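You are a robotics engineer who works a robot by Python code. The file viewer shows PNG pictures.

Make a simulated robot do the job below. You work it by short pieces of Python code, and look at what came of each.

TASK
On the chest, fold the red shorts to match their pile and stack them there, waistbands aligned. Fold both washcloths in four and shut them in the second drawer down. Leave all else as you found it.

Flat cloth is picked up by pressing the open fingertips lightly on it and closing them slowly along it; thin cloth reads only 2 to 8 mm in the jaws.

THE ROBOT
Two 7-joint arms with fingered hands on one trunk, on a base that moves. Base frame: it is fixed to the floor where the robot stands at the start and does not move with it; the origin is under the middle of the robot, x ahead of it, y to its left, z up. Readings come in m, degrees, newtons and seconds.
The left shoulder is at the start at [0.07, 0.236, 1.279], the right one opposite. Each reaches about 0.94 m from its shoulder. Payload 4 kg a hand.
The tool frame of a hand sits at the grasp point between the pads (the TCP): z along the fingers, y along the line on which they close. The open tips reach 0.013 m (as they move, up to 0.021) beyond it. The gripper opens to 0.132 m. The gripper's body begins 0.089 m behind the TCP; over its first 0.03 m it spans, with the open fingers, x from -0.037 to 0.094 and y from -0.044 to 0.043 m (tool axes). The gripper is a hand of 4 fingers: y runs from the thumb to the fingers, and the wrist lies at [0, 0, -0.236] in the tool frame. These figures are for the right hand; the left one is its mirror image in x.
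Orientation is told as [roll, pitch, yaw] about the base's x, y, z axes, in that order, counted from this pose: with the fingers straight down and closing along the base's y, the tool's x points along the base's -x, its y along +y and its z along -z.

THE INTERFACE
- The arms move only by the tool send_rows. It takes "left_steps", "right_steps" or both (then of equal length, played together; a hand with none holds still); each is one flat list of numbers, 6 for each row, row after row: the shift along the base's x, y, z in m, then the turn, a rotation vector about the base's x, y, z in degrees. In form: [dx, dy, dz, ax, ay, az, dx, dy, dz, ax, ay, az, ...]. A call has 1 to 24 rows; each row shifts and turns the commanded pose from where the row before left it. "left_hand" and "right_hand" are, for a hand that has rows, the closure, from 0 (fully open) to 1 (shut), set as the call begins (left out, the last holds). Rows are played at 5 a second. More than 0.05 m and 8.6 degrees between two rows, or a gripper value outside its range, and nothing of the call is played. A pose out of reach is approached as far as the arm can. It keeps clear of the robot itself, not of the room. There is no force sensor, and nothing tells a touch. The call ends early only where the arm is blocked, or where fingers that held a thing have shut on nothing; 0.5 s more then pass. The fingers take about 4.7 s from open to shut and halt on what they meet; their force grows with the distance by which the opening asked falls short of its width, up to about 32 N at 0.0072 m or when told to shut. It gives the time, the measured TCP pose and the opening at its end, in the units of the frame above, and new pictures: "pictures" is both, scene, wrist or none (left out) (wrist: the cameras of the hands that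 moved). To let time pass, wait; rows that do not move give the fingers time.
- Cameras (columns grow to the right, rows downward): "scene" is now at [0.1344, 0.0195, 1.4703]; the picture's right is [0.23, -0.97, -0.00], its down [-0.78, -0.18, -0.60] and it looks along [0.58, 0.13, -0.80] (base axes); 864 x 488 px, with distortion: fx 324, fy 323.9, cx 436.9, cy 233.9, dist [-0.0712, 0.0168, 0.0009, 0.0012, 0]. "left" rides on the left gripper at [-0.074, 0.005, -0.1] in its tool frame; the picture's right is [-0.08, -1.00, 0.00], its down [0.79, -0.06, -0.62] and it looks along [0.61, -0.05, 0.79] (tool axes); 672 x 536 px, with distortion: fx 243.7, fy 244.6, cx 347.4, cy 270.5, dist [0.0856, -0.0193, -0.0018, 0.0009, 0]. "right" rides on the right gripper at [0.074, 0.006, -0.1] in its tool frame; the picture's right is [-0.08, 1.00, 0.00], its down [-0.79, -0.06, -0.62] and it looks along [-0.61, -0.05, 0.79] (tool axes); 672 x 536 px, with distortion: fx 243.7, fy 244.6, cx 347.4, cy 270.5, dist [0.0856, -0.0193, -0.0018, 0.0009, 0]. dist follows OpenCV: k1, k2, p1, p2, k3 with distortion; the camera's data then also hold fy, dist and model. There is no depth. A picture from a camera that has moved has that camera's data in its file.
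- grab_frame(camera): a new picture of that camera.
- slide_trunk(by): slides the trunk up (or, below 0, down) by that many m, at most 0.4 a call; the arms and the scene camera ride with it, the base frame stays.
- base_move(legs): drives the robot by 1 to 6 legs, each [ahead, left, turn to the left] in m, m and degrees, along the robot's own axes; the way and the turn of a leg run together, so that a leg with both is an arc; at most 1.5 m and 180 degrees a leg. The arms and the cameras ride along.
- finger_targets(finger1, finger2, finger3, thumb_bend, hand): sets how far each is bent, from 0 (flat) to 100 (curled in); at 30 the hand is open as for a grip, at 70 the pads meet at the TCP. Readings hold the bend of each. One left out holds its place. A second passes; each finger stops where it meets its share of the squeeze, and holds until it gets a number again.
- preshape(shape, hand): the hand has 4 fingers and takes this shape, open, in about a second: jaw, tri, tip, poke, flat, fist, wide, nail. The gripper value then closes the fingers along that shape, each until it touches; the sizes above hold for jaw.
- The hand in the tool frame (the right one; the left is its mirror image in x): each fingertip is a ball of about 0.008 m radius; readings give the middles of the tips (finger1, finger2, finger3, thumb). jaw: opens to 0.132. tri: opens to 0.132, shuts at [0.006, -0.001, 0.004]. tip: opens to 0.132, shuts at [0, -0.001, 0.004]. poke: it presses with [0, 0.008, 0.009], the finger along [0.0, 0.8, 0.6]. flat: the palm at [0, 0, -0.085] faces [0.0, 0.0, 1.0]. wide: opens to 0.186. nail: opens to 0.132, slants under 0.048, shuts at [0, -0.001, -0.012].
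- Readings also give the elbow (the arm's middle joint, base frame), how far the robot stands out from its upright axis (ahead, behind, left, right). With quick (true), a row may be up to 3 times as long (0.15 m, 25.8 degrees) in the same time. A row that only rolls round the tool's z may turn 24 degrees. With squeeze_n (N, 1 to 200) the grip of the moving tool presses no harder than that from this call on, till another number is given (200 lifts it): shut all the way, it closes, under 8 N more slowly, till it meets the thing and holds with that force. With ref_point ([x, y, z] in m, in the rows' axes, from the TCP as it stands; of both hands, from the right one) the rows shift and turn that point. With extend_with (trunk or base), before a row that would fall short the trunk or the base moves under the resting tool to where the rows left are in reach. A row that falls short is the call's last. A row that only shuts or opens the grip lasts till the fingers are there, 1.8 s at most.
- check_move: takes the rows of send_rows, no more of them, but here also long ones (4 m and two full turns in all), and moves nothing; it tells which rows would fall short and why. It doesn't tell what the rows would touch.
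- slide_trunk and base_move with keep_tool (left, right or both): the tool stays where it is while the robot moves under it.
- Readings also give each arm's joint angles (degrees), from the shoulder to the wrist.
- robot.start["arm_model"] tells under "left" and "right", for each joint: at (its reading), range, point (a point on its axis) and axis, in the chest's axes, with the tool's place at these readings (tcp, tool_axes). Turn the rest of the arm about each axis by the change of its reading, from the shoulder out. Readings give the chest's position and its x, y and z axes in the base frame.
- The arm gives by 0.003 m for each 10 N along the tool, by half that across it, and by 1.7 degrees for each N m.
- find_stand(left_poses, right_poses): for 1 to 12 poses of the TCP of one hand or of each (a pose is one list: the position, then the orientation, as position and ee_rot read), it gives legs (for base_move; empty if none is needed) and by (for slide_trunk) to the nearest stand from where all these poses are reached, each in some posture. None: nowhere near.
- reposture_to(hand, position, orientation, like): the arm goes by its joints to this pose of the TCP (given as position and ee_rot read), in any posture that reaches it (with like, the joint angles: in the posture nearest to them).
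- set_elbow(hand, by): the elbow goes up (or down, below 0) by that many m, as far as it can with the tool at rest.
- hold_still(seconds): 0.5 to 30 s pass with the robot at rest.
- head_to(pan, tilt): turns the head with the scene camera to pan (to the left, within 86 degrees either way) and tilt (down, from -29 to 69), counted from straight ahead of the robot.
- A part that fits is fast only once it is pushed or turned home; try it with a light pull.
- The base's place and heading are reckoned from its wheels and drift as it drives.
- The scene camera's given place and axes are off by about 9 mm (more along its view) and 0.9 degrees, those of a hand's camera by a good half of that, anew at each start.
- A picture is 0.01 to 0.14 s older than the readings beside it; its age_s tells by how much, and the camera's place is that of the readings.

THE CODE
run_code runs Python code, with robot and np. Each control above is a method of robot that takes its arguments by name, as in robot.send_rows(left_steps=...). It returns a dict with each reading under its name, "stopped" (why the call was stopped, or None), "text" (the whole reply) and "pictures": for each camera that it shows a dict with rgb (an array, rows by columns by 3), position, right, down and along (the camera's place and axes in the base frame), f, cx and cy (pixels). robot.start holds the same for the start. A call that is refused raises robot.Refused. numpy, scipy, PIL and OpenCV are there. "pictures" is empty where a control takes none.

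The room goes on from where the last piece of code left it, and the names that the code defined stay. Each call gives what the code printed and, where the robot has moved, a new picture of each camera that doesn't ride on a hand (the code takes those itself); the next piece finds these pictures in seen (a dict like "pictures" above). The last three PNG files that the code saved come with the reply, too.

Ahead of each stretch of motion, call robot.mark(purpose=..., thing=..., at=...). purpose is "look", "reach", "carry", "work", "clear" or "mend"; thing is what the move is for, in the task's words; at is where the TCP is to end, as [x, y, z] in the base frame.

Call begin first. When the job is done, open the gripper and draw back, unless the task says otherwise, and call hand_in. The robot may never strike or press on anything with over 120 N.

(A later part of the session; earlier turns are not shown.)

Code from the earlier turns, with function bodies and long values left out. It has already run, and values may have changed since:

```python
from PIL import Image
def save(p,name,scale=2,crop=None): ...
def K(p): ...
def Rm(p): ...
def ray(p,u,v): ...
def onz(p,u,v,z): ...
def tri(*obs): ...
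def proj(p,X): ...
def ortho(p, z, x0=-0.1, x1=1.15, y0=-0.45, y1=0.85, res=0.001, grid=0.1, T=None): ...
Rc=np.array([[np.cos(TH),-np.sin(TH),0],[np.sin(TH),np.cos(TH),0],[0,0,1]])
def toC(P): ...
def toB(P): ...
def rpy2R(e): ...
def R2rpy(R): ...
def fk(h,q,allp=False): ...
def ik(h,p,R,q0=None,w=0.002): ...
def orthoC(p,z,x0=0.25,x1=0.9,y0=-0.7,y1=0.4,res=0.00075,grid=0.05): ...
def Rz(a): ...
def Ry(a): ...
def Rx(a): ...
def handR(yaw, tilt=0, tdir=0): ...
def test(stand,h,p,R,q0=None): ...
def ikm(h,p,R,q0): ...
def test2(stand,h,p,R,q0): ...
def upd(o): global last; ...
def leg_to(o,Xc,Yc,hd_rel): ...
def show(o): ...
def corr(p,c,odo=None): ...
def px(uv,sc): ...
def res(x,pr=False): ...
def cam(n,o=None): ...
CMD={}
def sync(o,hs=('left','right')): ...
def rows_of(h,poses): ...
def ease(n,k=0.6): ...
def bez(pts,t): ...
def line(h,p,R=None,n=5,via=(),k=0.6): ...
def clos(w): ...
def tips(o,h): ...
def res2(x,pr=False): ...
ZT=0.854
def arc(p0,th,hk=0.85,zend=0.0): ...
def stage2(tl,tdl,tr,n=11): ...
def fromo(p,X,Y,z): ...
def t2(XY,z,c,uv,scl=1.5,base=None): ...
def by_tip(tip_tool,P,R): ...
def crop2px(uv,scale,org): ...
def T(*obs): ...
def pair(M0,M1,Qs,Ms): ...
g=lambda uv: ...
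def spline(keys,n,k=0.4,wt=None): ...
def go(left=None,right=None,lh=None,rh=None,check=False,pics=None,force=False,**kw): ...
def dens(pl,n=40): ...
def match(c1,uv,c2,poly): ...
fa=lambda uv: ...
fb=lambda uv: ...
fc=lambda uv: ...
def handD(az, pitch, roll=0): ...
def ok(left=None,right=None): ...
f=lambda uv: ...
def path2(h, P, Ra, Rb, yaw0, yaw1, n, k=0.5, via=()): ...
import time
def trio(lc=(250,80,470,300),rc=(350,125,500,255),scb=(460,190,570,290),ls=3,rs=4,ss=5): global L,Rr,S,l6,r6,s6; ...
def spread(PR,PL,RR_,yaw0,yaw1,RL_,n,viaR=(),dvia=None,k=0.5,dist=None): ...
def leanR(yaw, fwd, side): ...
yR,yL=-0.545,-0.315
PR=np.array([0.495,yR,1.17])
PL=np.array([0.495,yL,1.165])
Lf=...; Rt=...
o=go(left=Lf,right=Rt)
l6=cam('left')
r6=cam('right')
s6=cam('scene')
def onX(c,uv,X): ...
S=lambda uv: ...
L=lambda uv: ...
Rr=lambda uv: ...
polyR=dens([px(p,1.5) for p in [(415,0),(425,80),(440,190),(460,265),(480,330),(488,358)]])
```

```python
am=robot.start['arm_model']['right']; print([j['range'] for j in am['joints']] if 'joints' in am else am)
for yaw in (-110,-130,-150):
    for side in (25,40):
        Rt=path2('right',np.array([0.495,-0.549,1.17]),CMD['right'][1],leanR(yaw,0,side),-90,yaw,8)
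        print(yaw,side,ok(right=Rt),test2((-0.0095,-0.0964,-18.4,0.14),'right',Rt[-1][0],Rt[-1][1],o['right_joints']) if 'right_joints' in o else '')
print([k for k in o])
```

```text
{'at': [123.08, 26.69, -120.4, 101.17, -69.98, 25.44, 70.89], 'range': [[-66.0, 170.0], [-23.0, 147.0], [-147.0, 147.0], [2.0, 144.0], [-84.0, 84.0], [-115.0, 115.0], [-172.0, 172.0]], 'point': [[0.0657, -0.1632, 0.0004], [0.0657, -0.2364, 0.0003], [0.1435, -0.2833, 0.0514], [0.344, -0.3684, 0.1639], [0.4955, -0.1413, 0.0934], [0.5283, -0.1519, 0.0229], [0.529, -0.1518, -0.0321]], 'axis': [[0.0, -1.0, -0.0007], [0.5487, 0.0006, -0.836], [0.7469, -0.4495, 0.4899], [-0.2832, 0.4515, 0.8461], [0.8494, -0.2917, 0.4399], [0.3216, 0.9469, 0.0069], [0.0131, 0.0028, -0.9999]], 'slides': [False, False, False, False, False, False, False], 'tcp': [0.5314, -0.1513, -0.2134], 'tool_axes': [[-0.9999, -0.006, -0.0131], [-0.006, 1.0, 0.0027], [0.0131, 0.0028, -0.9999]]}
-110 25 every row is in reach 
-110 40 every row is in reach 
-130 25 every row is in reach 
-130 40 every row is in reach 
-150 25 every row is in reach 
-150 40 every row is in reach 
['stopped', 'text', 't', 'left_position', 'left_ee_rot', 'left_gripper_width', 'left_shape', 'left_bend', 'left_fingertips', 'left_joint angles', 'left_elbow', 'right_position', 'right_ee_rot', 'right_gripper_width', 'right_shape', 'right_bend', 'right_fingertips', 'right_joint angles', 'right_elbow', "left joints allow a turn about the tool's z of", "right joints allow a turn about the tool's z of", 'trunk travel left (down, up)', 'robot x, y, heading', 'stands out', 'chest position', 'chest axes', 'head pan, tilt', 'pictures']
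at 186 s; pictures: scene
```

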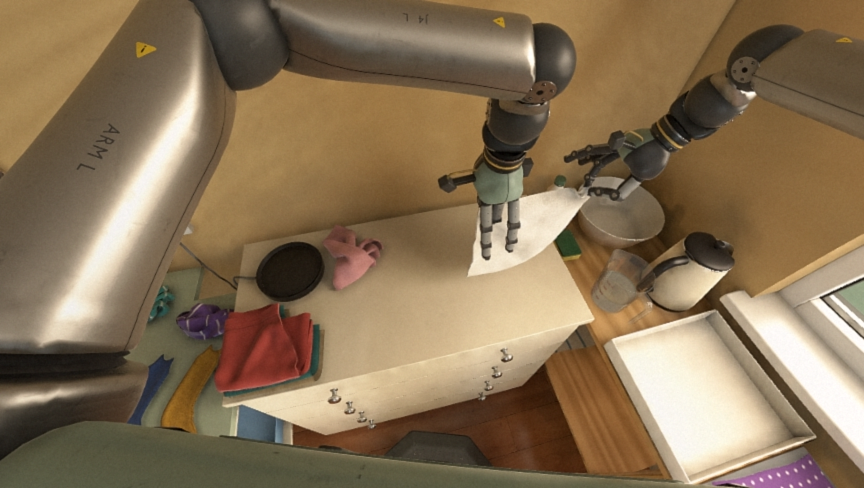

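```python
qr=o['right_joint angles']; print(o["right joints allow a turn about the tool's z of"])
for yaw in (-150,-165,-180):
    for fwd,side in ((0,25),(10,10),(20,10),(0,0)):
        Rt=path2('right',np.array([0.495,-0.547,1.17]),CMD['right'][1],leanR(yaw,fwd,side),-90,yaw,12)
        print(yaw,fwd,side,ok(right=Rt),test2((-0.0095,-0.0964,-18.4,1.418),'right',Rt[-1][0],Rt[-1][1],qr))
for st in [(-0.10,-0.0964,-18.4,1.418),(-0.10,-0.0964,-18.4,1.28),(-0.10,-0.10,-30,1.28)]:
    print(st)
    for yaw in (-120,-150):
        for (x,z,f) in [(0.51,0.99,0),(0.375,0.89,35)]:
            print('  ',yaw,x,test2(st,'right',[x,yR,z],leanR(yaw,f,15),qr))
```

```text
[70.0, -290.0]
-150 0 25 every row is in reach q[ 108.   33. -124.   59.  -73.   50.  159.] e0.0000 a0.0 elbow[ 0.21 -0.59  1.5 ]
-150 10 10 every row is in reach q[ 106.   44. -107.   82.  -73.   18.  171.] e0.0000 a0.0 elbow[ 0.16 -0.63  1.49]
-150 20 10 every row is in reach q[ 98.  54. -94.  93. -70.   7. 171.] e0.0000 a0.0 elbow[ 0.11 -0.66  1.45]
-150 0 0 every row is in reach q[ 108.   32. -112.   73.  -83.   18.  171.] e0.0000 a0.0 elbow[ 0.21 -0.59  1.5 ]
-165 0 25 every row is in reach q[ 106.   33. -119.   57.  -78.   47.  171.] e0.0000 a0.0 elbow[ 0.21 -0.59  1.49]
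-165 10 10 right hand would fall short: row 11, 12 (row 11: joint 5, 7 at its end (1 is at the shoulder); short by 0.001  q[ 97.  42. -93.  70. -83.  16. 171.] e0.0170 a5.3 elbow[ 0.17 -0.63  1.45]
-165 20 10 right hand would fall short: row 11, 12 (row 11: joint 5, 7 at its end (1 is at the shoulder); short by 0.001  q[ 78.  51. -64.  84. -83.  -0. 171.] e0.0157 a5.1 elbow[ 0.12 -0.66  1.38]
-165 0 0 right hand would fall short: row 10, 11, 12 (row 10: joint 5, 7 at its end (1 is at the shoulder); short by 0. q[ 108.   23. -121.   56.  -83.   31.  171.] e0.0225 a6.9 elbow[ 0.24 -0.55  1.51]
-180 0 25 right hand would fall short: row 10, 11, 12 (row 10: joint 5, 7 at its end (1 is at the shoulder); short by 0. q[ 104.   21. -133.   39.  -83.   64.  171.] e0.0125 a3.7 elbow[ 0.26 -0.54  1.48]
-180 10 10 right hand would fall short: row 9, 10, 11, 12 (row 9: joint 5, 7 at its end (1 is at the shoulder); short by  q[ 101.   31. -109.   49.  -83.   33.  171.] e0.0406 a11.8 elbow[ 0.22 -0.58  1.47]
-180 20 10 right hand would fall short: row 9, 10, 11, 12 (row 9: joint 5, 7 at its end (1 is at the shoulder); short by  q[ 77.  49. -63.  73. -83.   4. 171.] e0.0406 a12.4 elbow[ 0.14 -0.65  1.38]
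-180 0 0 right hand would fall short: row 9, 10, 11, 12 (row 9: joint 5, 7 at its end (1 is at the shoulder); short by  q[ 104.    8. -146.   32.  -83.   59.  171.] e0.0423 a11.5 elbow[ 0.29 -0.48  1.48]
(-0.1, -0.0964, -18.4, 1.418)
   -120 0.51 q[  84.    6. -146.   20.  -43.   61.  144.] e0.0084 a2.4 elbow[ 0.21 -0.47  1.35]
   -120 0.375 q[ 33.  53. -56.  83. -37.  -6. 102.] e0.0000 a0.0 elbow[-0.06 -0.64  1.24]
   -150 0.51 q[  82.    5. -146.   15.  -46.   63.  171.] e0.0093 a2.4 elbow[ 0.21 -0.46  1.34]
   -150 0.375 q[ 21.  46. -33.  81. -48. -13. 121.] e0.0000 a0.0 elbow[-0.08 -0.6   1.19]
(-0.1, -0.0964, -18.4, 1.28)
   -120 0.51 q[  99.    8. -146.   28.  -58.   66.  137.] e0.0050 a1.6 elbow[ 0.21 -0.48  1.31]
   -120 0.375 q[ 45.  64. -56. 100. -49.  -7. 118.] e0.0000 a0.0 elbow[-0.08 -0.67  1.17]
   -150 0.51 q[  99.    8. -146.   28.  -58.   66.  167.] e0.0050 a1.6 elbow[ 0.21 -0.48  1.31]
   -150 0.375 q[ 32.  58. -36.  99. -58. -12. 143.] e0.0000 a0.0 elbow[-0.08 -0.65  1.12]
(-0.1, -0.1, -30, 1.28)
   -120 0.51 q[  98.   -5. -146.   26.  -47.   66.  146.] e0.0207 a6.2 elbow[ 0.16 -0.47  1.3 ]
   -120 0.375 q[ 60.  47. -71.  90. -51.  -6. 116.] e0.0000 a0.0 elbow[-0.08 -0.65  1.16]
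   -150 0.51 q[  96.   -7. -146.   21.  -52.   67.  171.] e0.0220 a6.2 elbow[ 0.16 -0.46  1.29]
   -150 0.375 q[ 51.  43. -55.  88. -59. -12. 140.] e0.0000 a0.0 elbow[-0.08 -0.64  1.12]
at 186 s; pictures: scene
```

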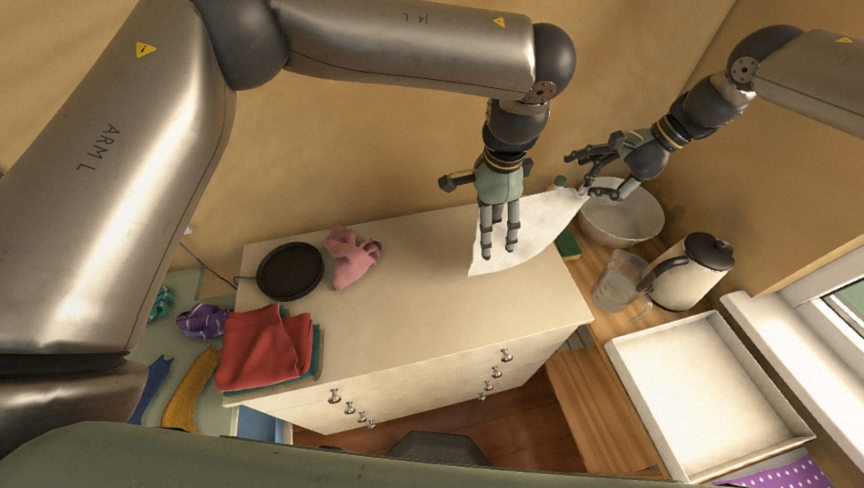

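```python
Rt=path2('right',np.array([0.495,-0.548,1.17]),CMD['right'][1],leanR(-148,10,10),-90,-148,10)
o=go(right=Rt); time.sleep(1.0)
def look3(sc_crop=(440,150,640,310),ss=5):
    global l6,r6,s6,S
    l6=cam('left'); r6=cam('right'); s6=cam('scene')
    save(l6,'l6.png',1.5); save(r6,'r6.png',1.5); save(s6,'s6.png',ss,sc_crop)
    S=lambda uv:crop2px(uv,ss,sc_crop[:2])
look3()
```

```text
right at [ 0.4947 -0.5463  1.1707] err mm [-0.3  1.7  0.7] deg [-2.3  0.1 -0.3] w 0.0 bend [26.0, 68.0, 25.0, 74.0] t 188.5
at 189 s; pictures: scene, l6.png, r6.png, s6.png
```

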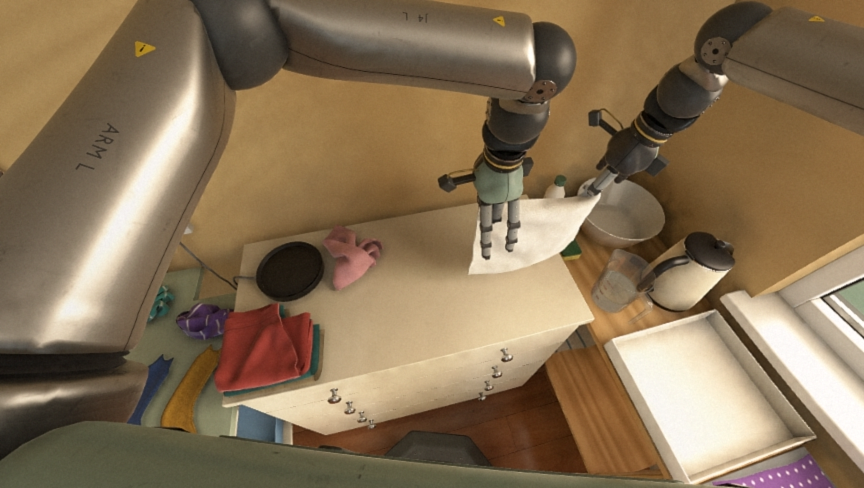

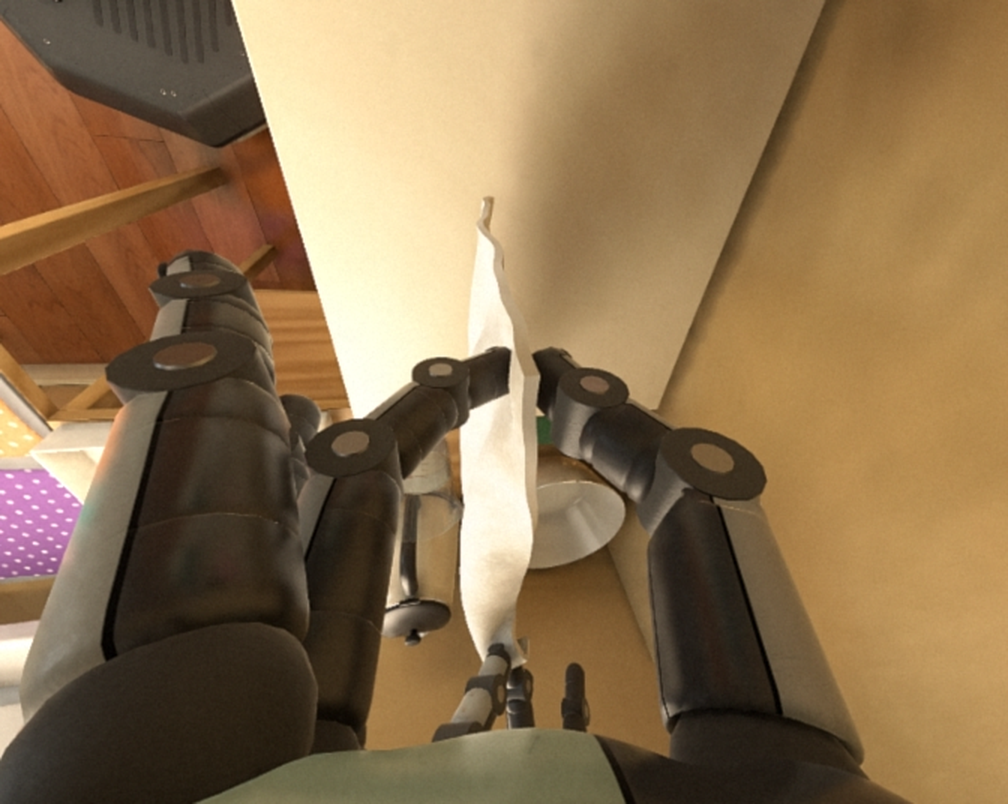

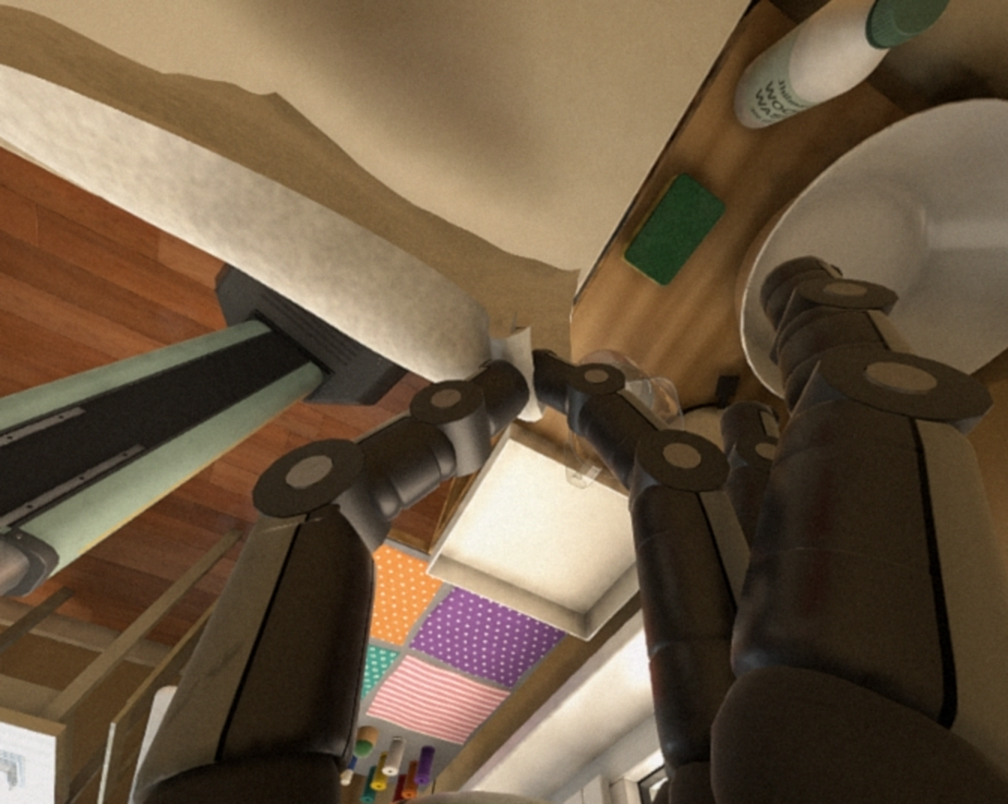

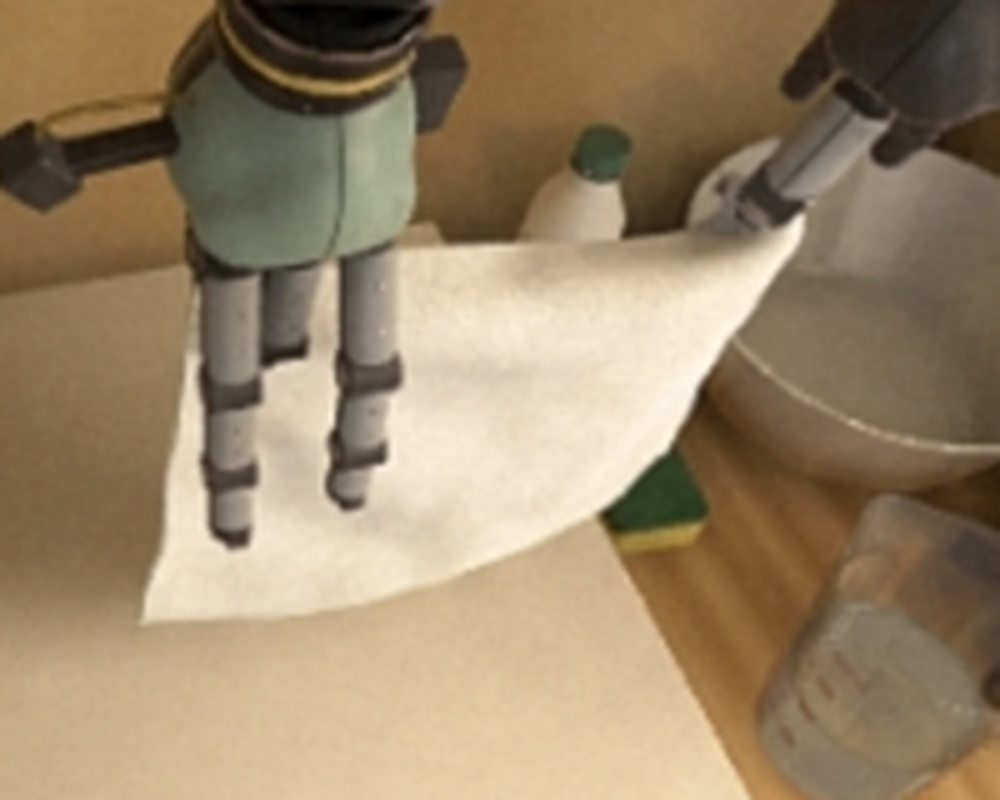

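```python
print('C',T((s6,S((142,623))),(l6,g((487,197)))))
print('B',T((s6,S((672,445))),(r6,g((578,270)))))
polyR=dens([g(p) for p in [(0,15),(60,35),(160,72),(230,85),(275,95),(350,160),(420,208),(500,250),(578,270)]])
for q in [(250,621),(330,614),(400,594),(470,568),(540,541),(600,512),(672,445)]: print(q,match(s6,S(q),r6,polyR))
def atz(c,uv,z): return toC(onz(c,*uv,z)).round(3)
for q in [(0,15),(160,72),(275,95),(420,208),(578,270)]: print(q,atz(r6,g(q),0.92))
print(atz(s6,S((672,445)),0.92))
save(r6,'r6.png',5,(290,150,420,300))
```

```text
C (array([ 0.5063, -0.3049,  0.9185]), [0.004, 0.004])
B (array([ 0.523 , -0.5824,  0.9668]), [0.0092, 0.0092])
(250, 621) [[0.505, -0.368, 0.899]]
(330, 614) [[0.502, -0.411, 0.894]]
(400, 594) [[0.503, -0.45, 0.899]]
(470, 568) [[0.506, -0.489, 0.905]]
(540, 541) [[0.513, -0.533, 0.904]]
(600, 512) [[0.525, -0.575, 0.901]]
(672, 445) []
(0, 15) [ 0.468 -0.138  0.92 ]
(160, 72) [ 0.489 -0.243  0.92 ]
(275, 95) [ 0.518 -0.318  0.92 ]
(420, 208) [ 0.504 -0.438  0.92 ]
(578, 270) [ 0.528 -0.582  0.92 ]
[ 0.546 -0.622  0.92 ]
at 189 s; pictures: r6.png
```

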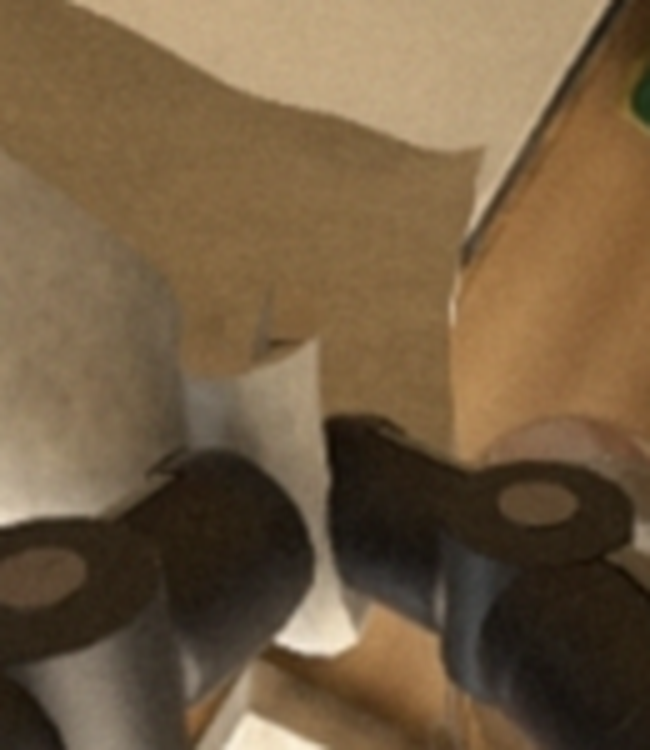

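```python
sync(last); ql=last['left_joint angles']; qr=last['right_joint angles']
yR,yL=-0.533,-0.300
for st in [(-0.06,-0.085,-18.4,1.418),(-0.08,-0.085,-18.4,1.418),(-0.10,-0.085,-18.4,1.418),(-0.10,-0.085,-18.4,1.38)]:
    print(st)
    for (x,z,f) in [(0.365,1.11,10),(0.475,1.0,8),(0.382,0.885,35)]:
        print('  R',x,test2(st,'right',[x,yR,z],leanR(-145,f,10),qr))
        print('  L',x,test2(st,'left',[x,yL,z],leanR(90,f,0),ql))
```

```text
(-0.06, -0.085, -18.4, 1.418)
  R 0.365 q[ 100.   58. -105.  101.  -70.    9.  170.] e0.0000 a0.0 elbow[ 0.04 -0.66  1.45]
  L 0.365 q[ 113.   -6. -116.   97.  -64.   11.   31.] e0.0000 a0.0 elbow[ 0.36 -0.05  1.54]
  R 0.475 q[ 81.  35. -95.  62. -68.   7. 153.] e0.0000 a0.0 elbow[ 0.16 -0.59  1.37]
  L 0.475 q[  92.   -4. -116.   69.  -66.    3.    3.] e0.0000 a0.0 elbow[ 0.39 -0.04  1.42]
  R 0.382 q[ 18.  53. -40.  91. -38. -17. 122.] e0.0000 a0.0 elbow[-0.07 -0.61  1.21]
  L 0.382 q[  63.  -11. -110.   71.  -79.  -54.   18.] e0.0000 a0.0 elbow[ 0.33 -0.07  1.26]
(-0.08, -0.085, -18.4, 1.418)
  R 0.365 q[  99.   55. -104.   96.  -70.   10.  169.] e0.0000 a0.0 elbow[ 0.04 -0.65  1.45]
  L 0.365 q[ 113.   -6. -117.   94.  -64.   12.   27.] e0.0000 a0.0 elbow[ 0.34 -0.04  1.54]
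  R 0.475 q[ 81.  31. -96.  54. -68.   9. 151.] e0.0000 a0.0 elbow[ 0.16 -0.57  1.37]
  L 0.475 q[  91.   -4. -116.   64.  -67.    4.   -1.] e0.0000 a0.0 elbow[ 0.37 -0.04  1.41]
  R 0.382 q[ 26.  53. -49.  88. -36. -15. 125.] e0.0000 a0.0 elbow[-0.06 -0.62  1.22]
  L 0.382 q[ 39.   2. -76.  77. -51. -86. -39.] e0.0000 a0.0 elbow[0.27 0.03 1.15]
(-0.1, -0.085, -18.4, 1.418)
  R 0.365 q[  99.   51. -104.   92.  -70.   11.  168.] e0.0000 a0.0 elbow[ 0.03 -0.65  1.45]
  L 0.365 q[ 112.   -5. -117.   91.  -65.   12.   24.] e0.0000 a0.0 elbow[ 0.33 -0.04  1.53]
  R 0.475 q[ 82.  25. -98.  45. -69.  12. 147.] e0.0000 a0.0 elbow[ 0.16 -0.55  1.37]
  L 0.475 q[  90.   -5. -116.   58.  -67.    5.   -6.] e0.0000 a0.0 elbow[ 0.34 -0.05  1.41]
  R 0.382 q[ 32.  52. -56.  85. -35. -14. 127.] e0.0000 a0.0 elbow[-0.06 -0.62  1.23]
  L 0.382 q[ 40.   3. -76.  77. -44. -84. -47.] e0.0000 a0.0 elbow[0.25 0.03 1.16]
(-0.1, -0.085, -18.4, 1.38)
  R 0.365 q[ 106.   51. -108.   93.  -71.   15.  169.] e0.0000 a0.0 elbow[ 0.03 -0.64  1.44]
  L 0.365 q[ 117.   -4. -117.   93.  -64.   17.   24.] e0.0000 a0.0 elbow[ 0.31 -0.03  1.53]
  R 0.475 q[  87.   27. -102.   50.  -69.   15.  152.] e0.0000 a0.0 elbow[ 0.15 -0.56  1.36]
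  L 0.475 q[  96.   -5. -118.   63.  -67.   10.   -2.] e0.0000 a0.0 elbow[ 0.34 -0.04  1.4 ]
  R 0.382 q[ 31.  54. -50.  90. -41. -16. 129.] e0.0000 a0.0 elbow[-0.07 -0.62  1.2 ]
  L 0.382 q[  75.  -11. -116.   75.  -76.  -42.   22.] e0.0000 a0.0 elbow[ 0.31 -0.07  1.28]
at 189 s; pictures: none, as the robot has not moved
```

```python
robot.mark(purpose='carry',thing='white washcloth',at=toB([0.405,-0.30,1.165]).tolist())
o=upd(robot.base_move(legs=[leg_to(last,-0.10,-0.082,-18.4)])); sync(o); show(o)
def drape(keys,n,yawR,sideR,yR,yL,dzR=0.0,k=0.4,wt=None,yawL=90,sideL=0):
    K=spline(keys,n,k,wt)
    Lf=[(np.array([x,yL,z]),leanR(yawL,f,sideL)) for x,_,z,f in K]; Rt=[(np.array([x,yR,z+dzR]),leanR(yawR,f,sideR)) for x,_,z,f in K]
    return Lf,Rt
x0=CMD['left'][0][0]
keys=[(x0,0,1.166,10),(0.362,0,1.13,10),(0.366,0,1.098,10),(0.42,0,1.05,9),(0.472,0,0.995,8)]
Lf,Rt=drape(keys,16,-145,10,yR,yL,0.003)
keys2=[(0.472,0,0.995,8),(0.43,0,0.965,20),(0.395,0,0.92,30),(0.382,0,0.885,35)]
L2,R2=drape(keys2,8,-145,10,yR,yL,0.0)
print(ok(Lf+L2,Rt+R2))
```

```text
left C [ 0.4005 -0.301   1.1678] rpyC [-10.   -0.1  90.2] w 0.0 bend [18.0, 70.0, 27.0, 70.0] q [110.5, -1.1, -106.5, 85.5, -77.4, 12.0, 14.1]
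right C [ 0.4013 -0.5326  1.1721] rpyC [  -0.9   12.9 -147.2] w 0.0 bend [26.0, 68.0, 25.0, 74.0] q [106.0, 46.6, -104.1, 87.8, -75.2, 13.9, 171.7]
t 191.1 base C [-0.0973 -0.0837] -18.3 chest z 1.4174
every row is in reach
at 191 s; pictures: scene
```

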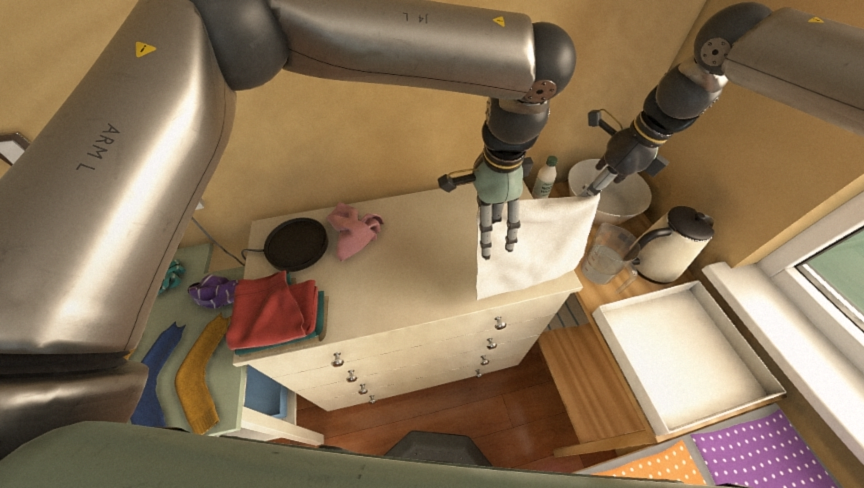

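```python
o=upd(robot.hold_still(seconds=3))
ims=[]
for i in range(4):
    c=cam('scene'); ims.append(c['rgb'][180:320,460:620]); time.sleep(0.2)
Image.fromarray(np.hstack(ims)).resize((1920,420),Image.LANCZOS).save('sw.png')
s6=cam('scene'); r6=cam('right'); l6=cam('left')
```

```text
at 197 s; pictures: scene, sw.png
```

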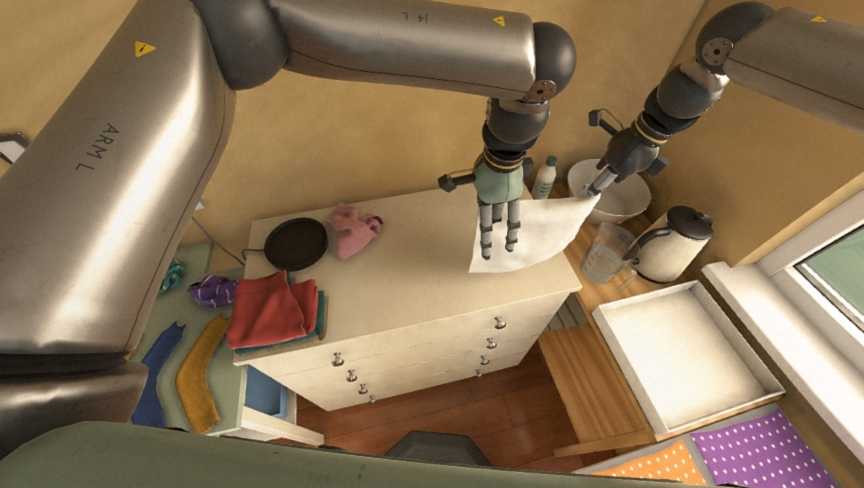

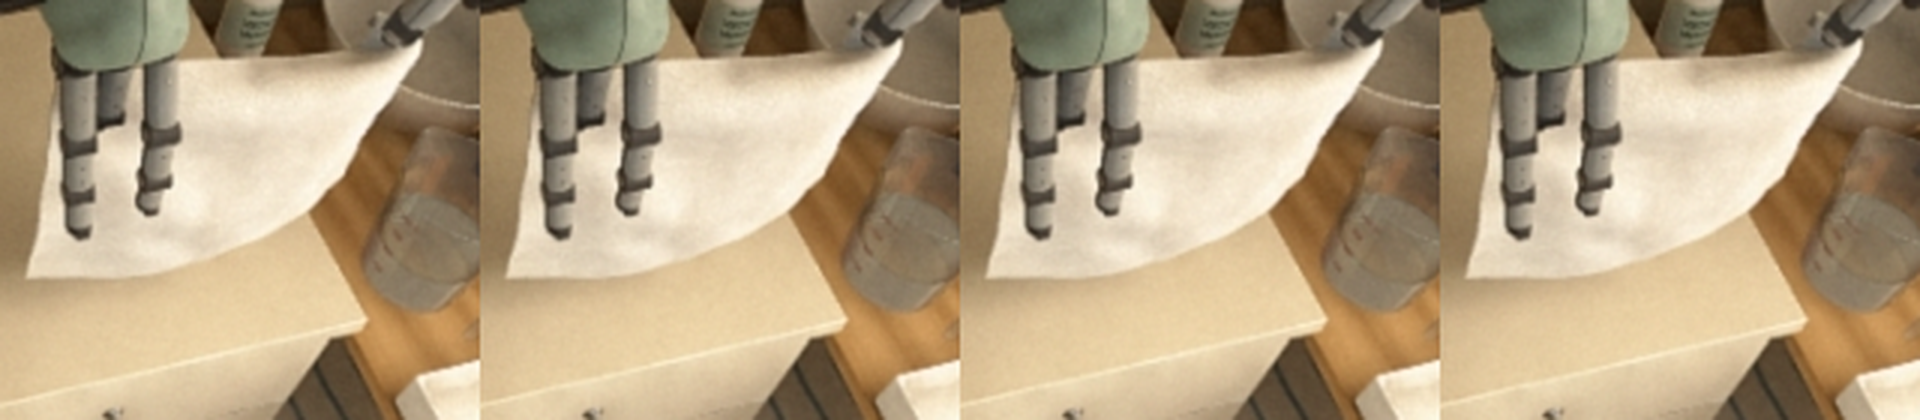

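```python
im=orthoC(s6,ZT,0.25,0.85,-0.7,0.35,0.001); im.save('o.png')
print(atz(s6,crop2px((362,322),3,(460,180)),ZT), atz(s6,(233,363),ZT))
save(r6,'r6.png',1.5)
```

```text
[ 0.344 -0.594  0.854] [0.34  0.295 0.854]
at 197 s; pictures: o.png, r6.png
```

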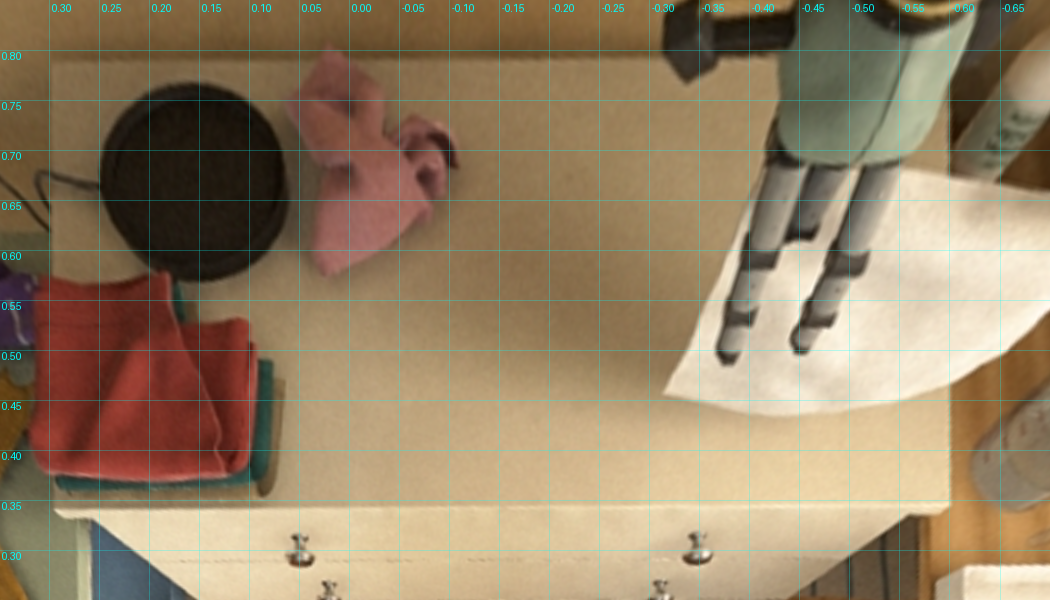

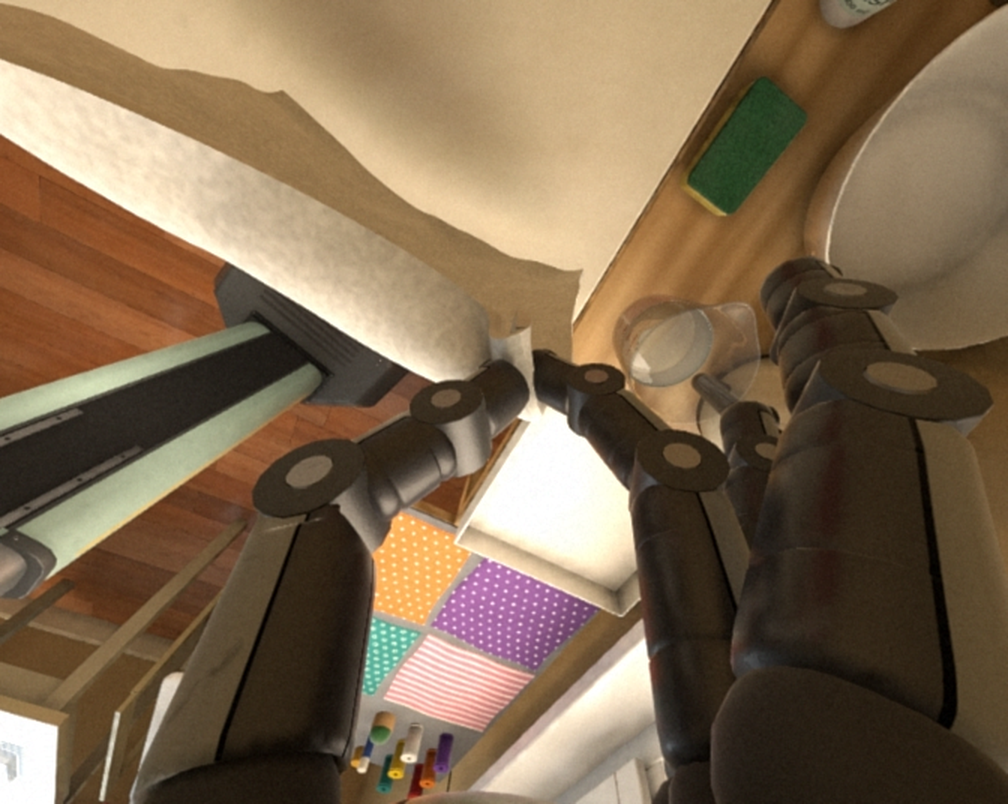

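```python
keys=[(CMD['left'][0][0],0,1.167,10),(0.362,0,1.140,10),(0.357,0,1.112,10),(0.372,0,1.088,10),(0.42,0,1.045,9),(0.470,0,0.995,8)]
Lf,Rt=drape(keys,22,-145,10,yR,yL,0.004,wt=[0,6,10,13,17,22],k=0.3)
robot.mark(purpose='work',thing='white washcloth: fold in half',at=toB([0.382,yL,0.885]).tolist())
o=go(left=Lf,right=Rt); look3((440,180,640,340)); orthoC(s6,ZT,0.30,0.62,-0.65,-0.2,0.0005).save('o.png')
```

```text
left at [ 0.473  -0.3     0.9938] err mm [ 3.   0.  -1.2] deg [0.2 0.1 0.1] w 0.0 bend [18.0, 70.0, 27.0, 70.0] t 202.8
right at [ 0.4731 -0.5334  0.9985] err mm [ 3.1 -0.4 -0.5] deg [-0.2 -0.3  0.1] w 0.0 bend [26.0, 67.0, 25.0, 74.0] t 202.8
at 203 s; pictures: scene, r6.png, s6.png, o.png
```

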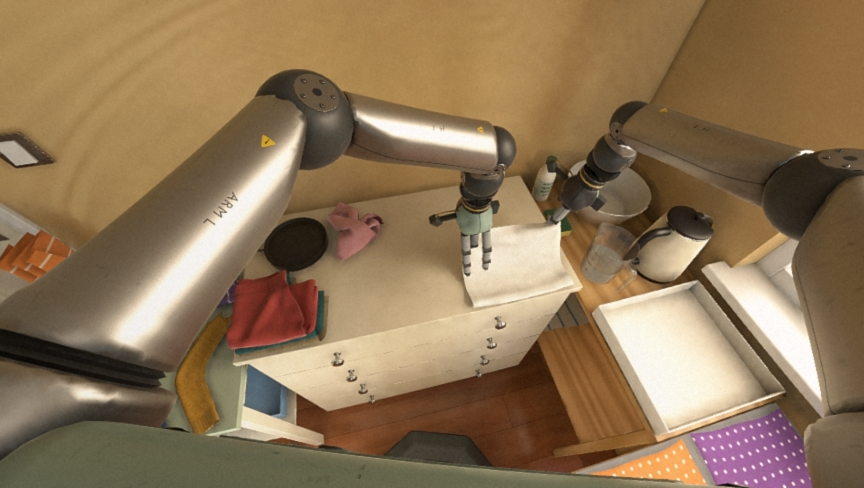

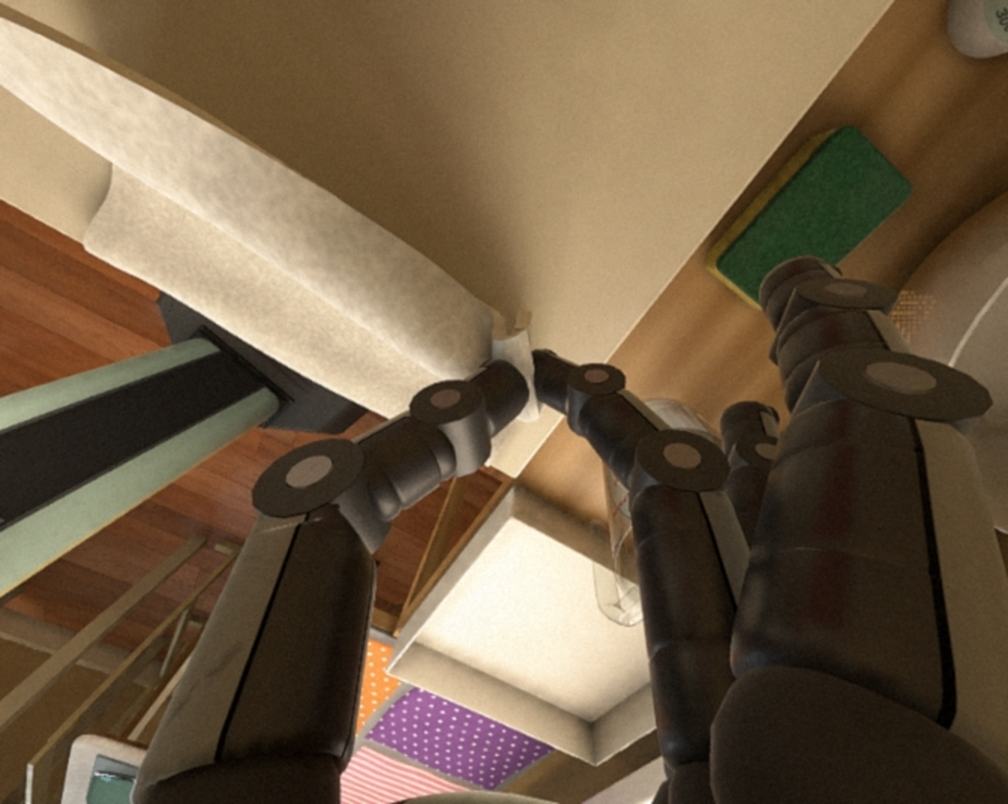

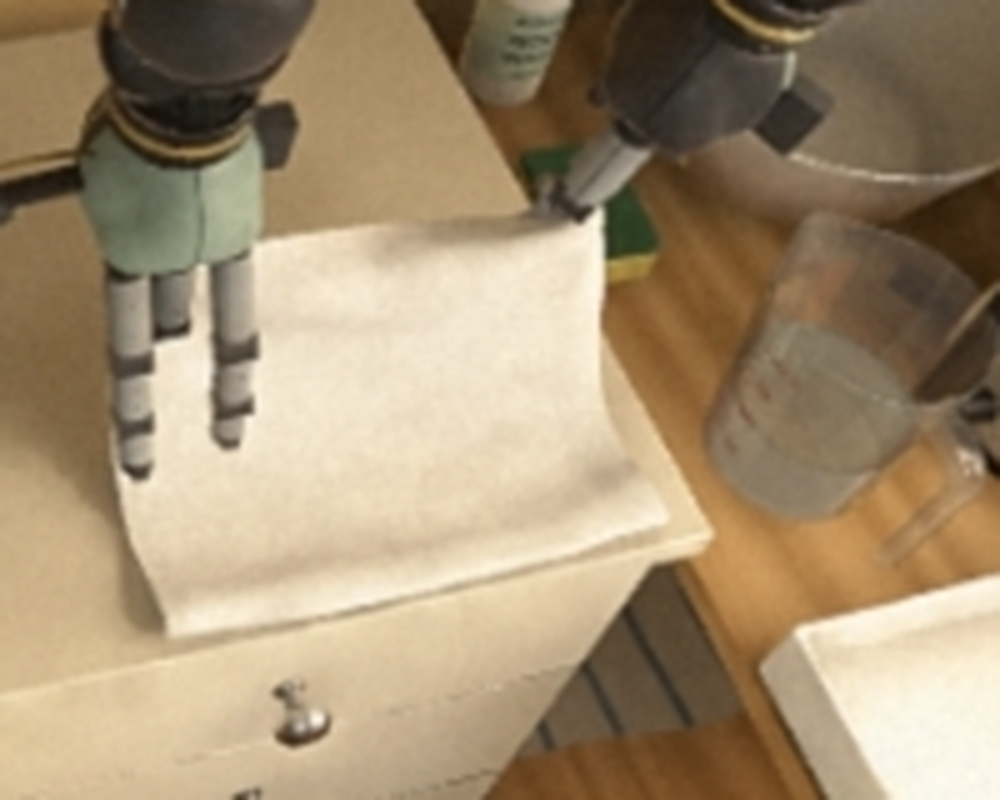

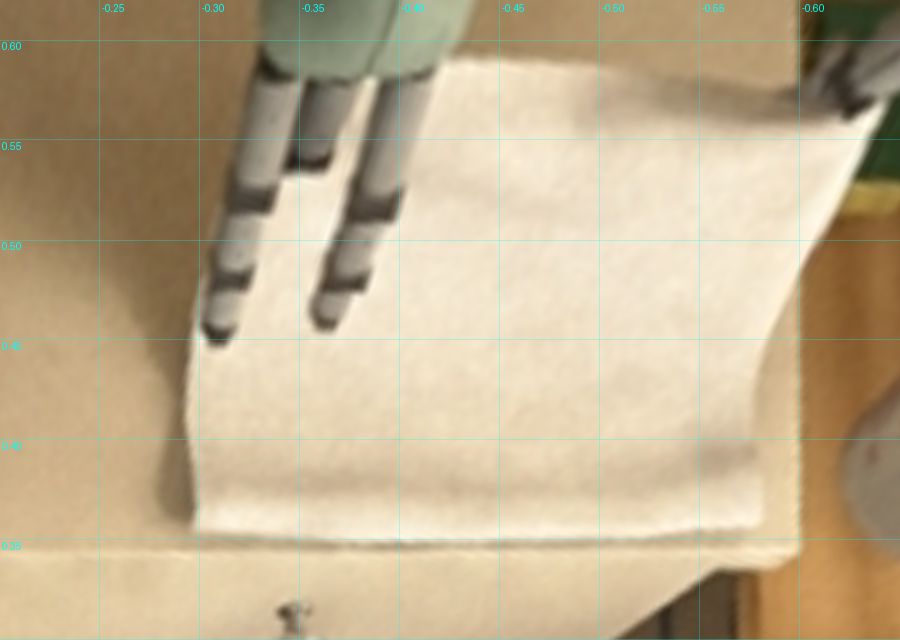

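```python
save(l6,'l6.png',1.5); save(l6,'l7.png',5,(200,80,400,300)); save(r6,'r7.png',5,(20,60,240,260))
```

```text
at 203 s; pictures: l6.png, l7.png, r7.png
```

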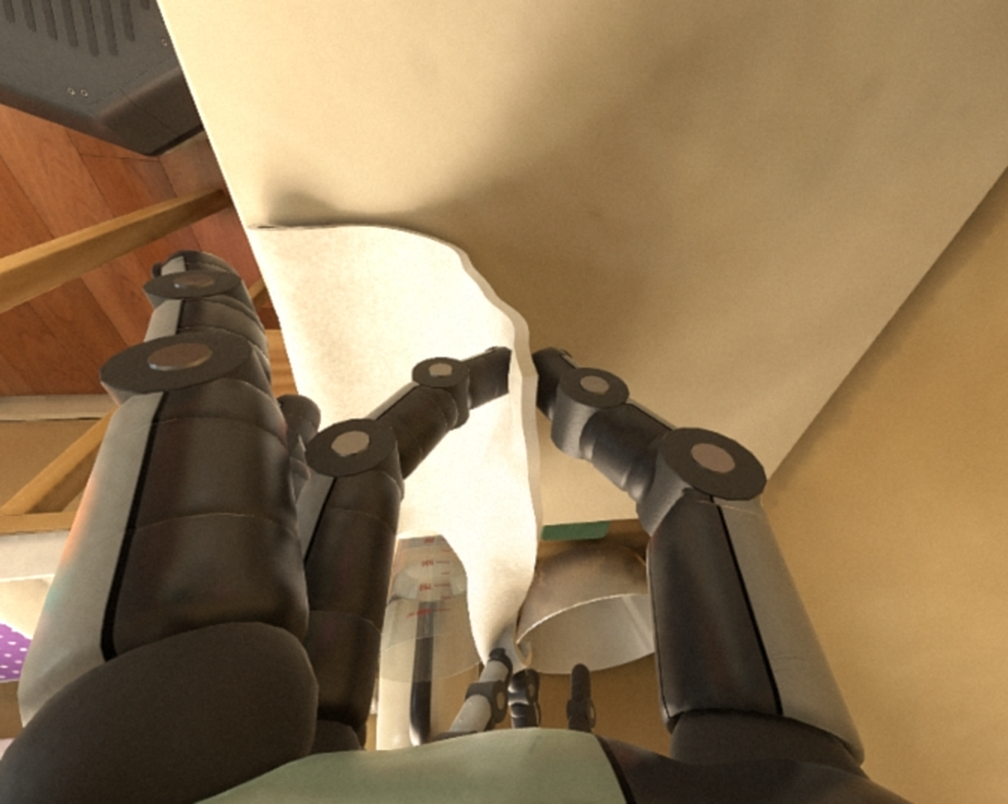

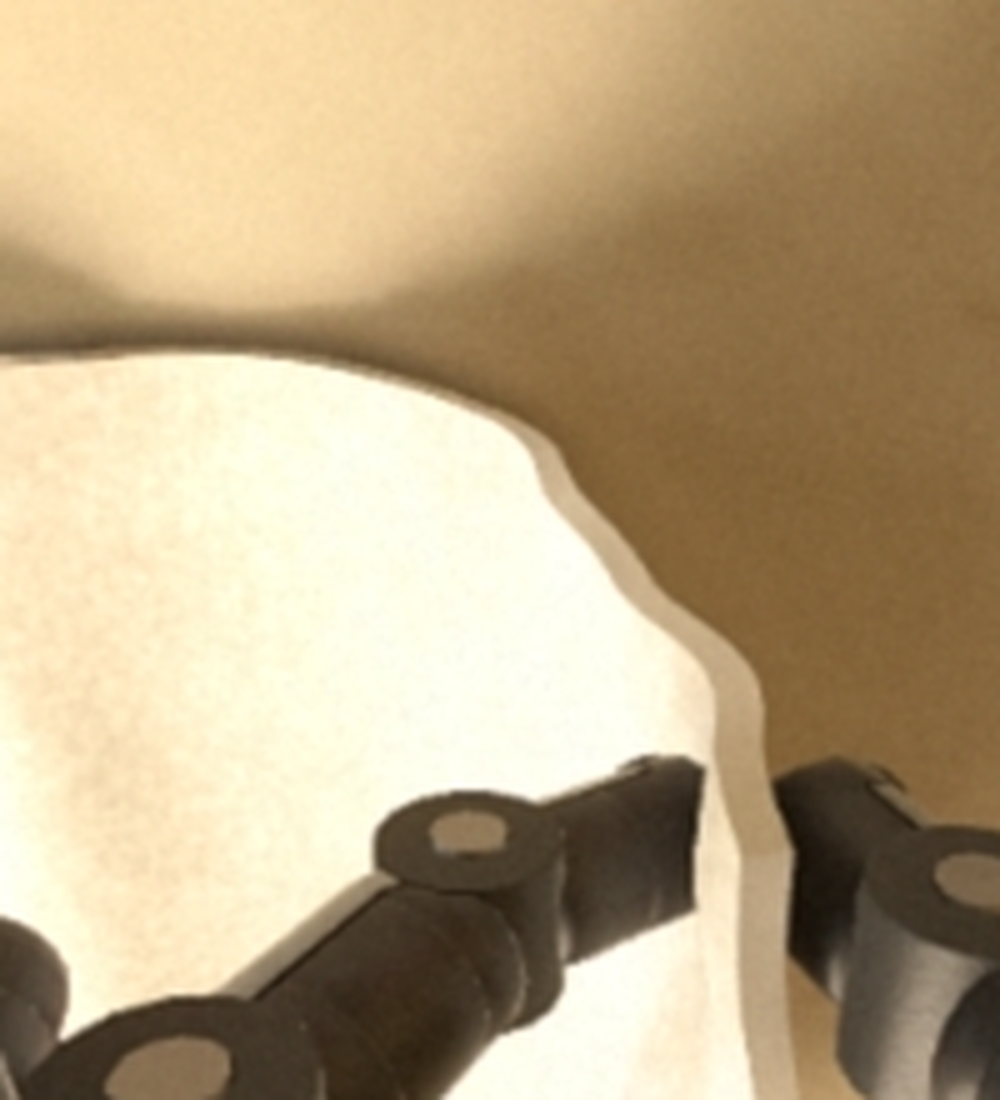

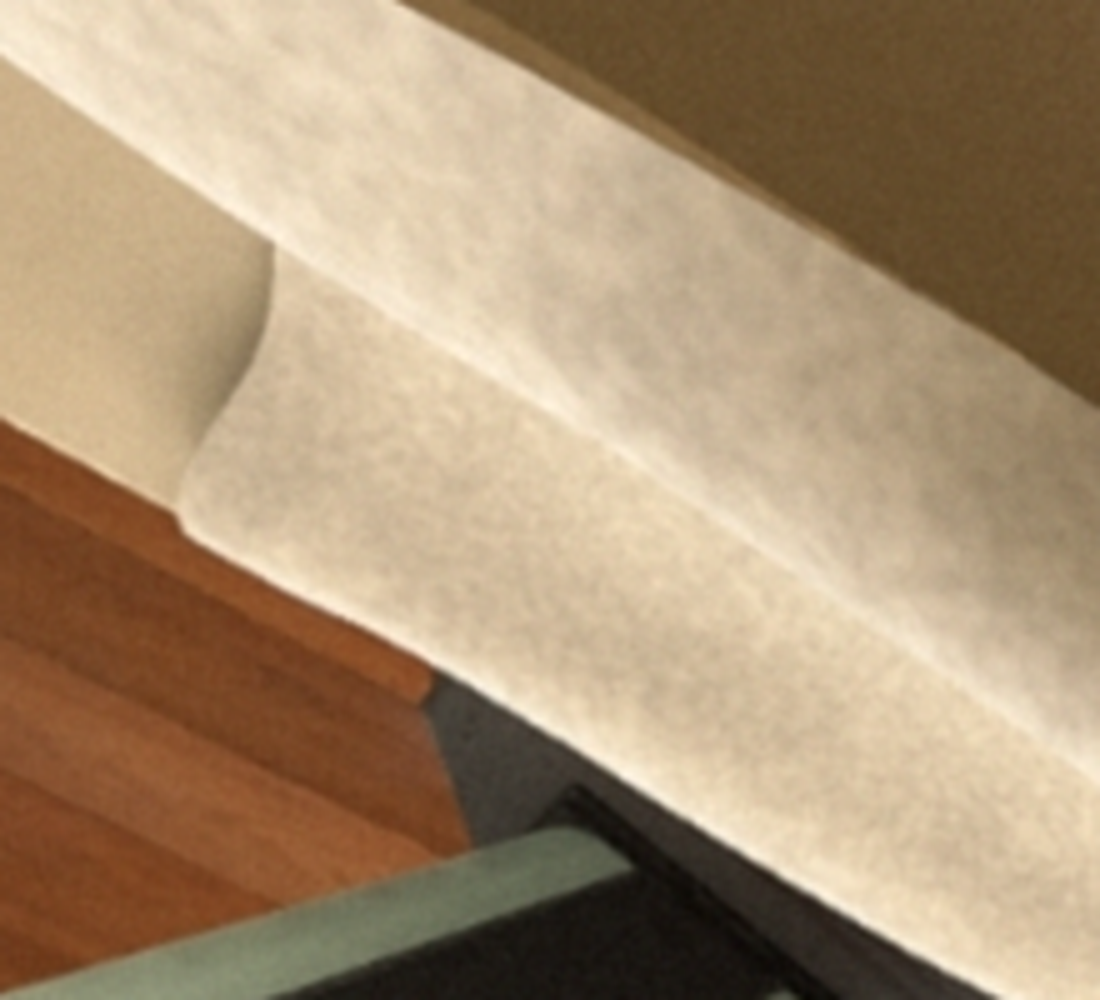

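```python
keys=[(0.470,0,0.995,8),(0.515,0,0.995,14)]
Lf,Rt=drape(keys,5,-145,10,yR,yL,0.004,k=0.6)
o=go(left=Lf,right=Rt); look3((440,180,640,340)); orthoC(s6,ZT,0.30,0.62,-0.65,-0.2,0.0005).save('o.png')
save(l6,'l6.png',1.5)
```

```text
left at [ 0.5182 -0.3007  0.9933] err mm [ 3.2 -0.7 -1.7] deg [0.2 0.1 0.2] w 0.0 bend [18.0, 70.0, 27.0, 70.0] t 204.5
right at [ 0.5181 -0.5332  0.9984] err mm [ 3.1 -0.2 -0.6] deg [-0.2  0.   0.2] w 0.0 bend [26.0, 67.0, 25.0, 74.0] t 204.5
at 205 s; pictures: scene, s6.png, o.png, l6.png
```

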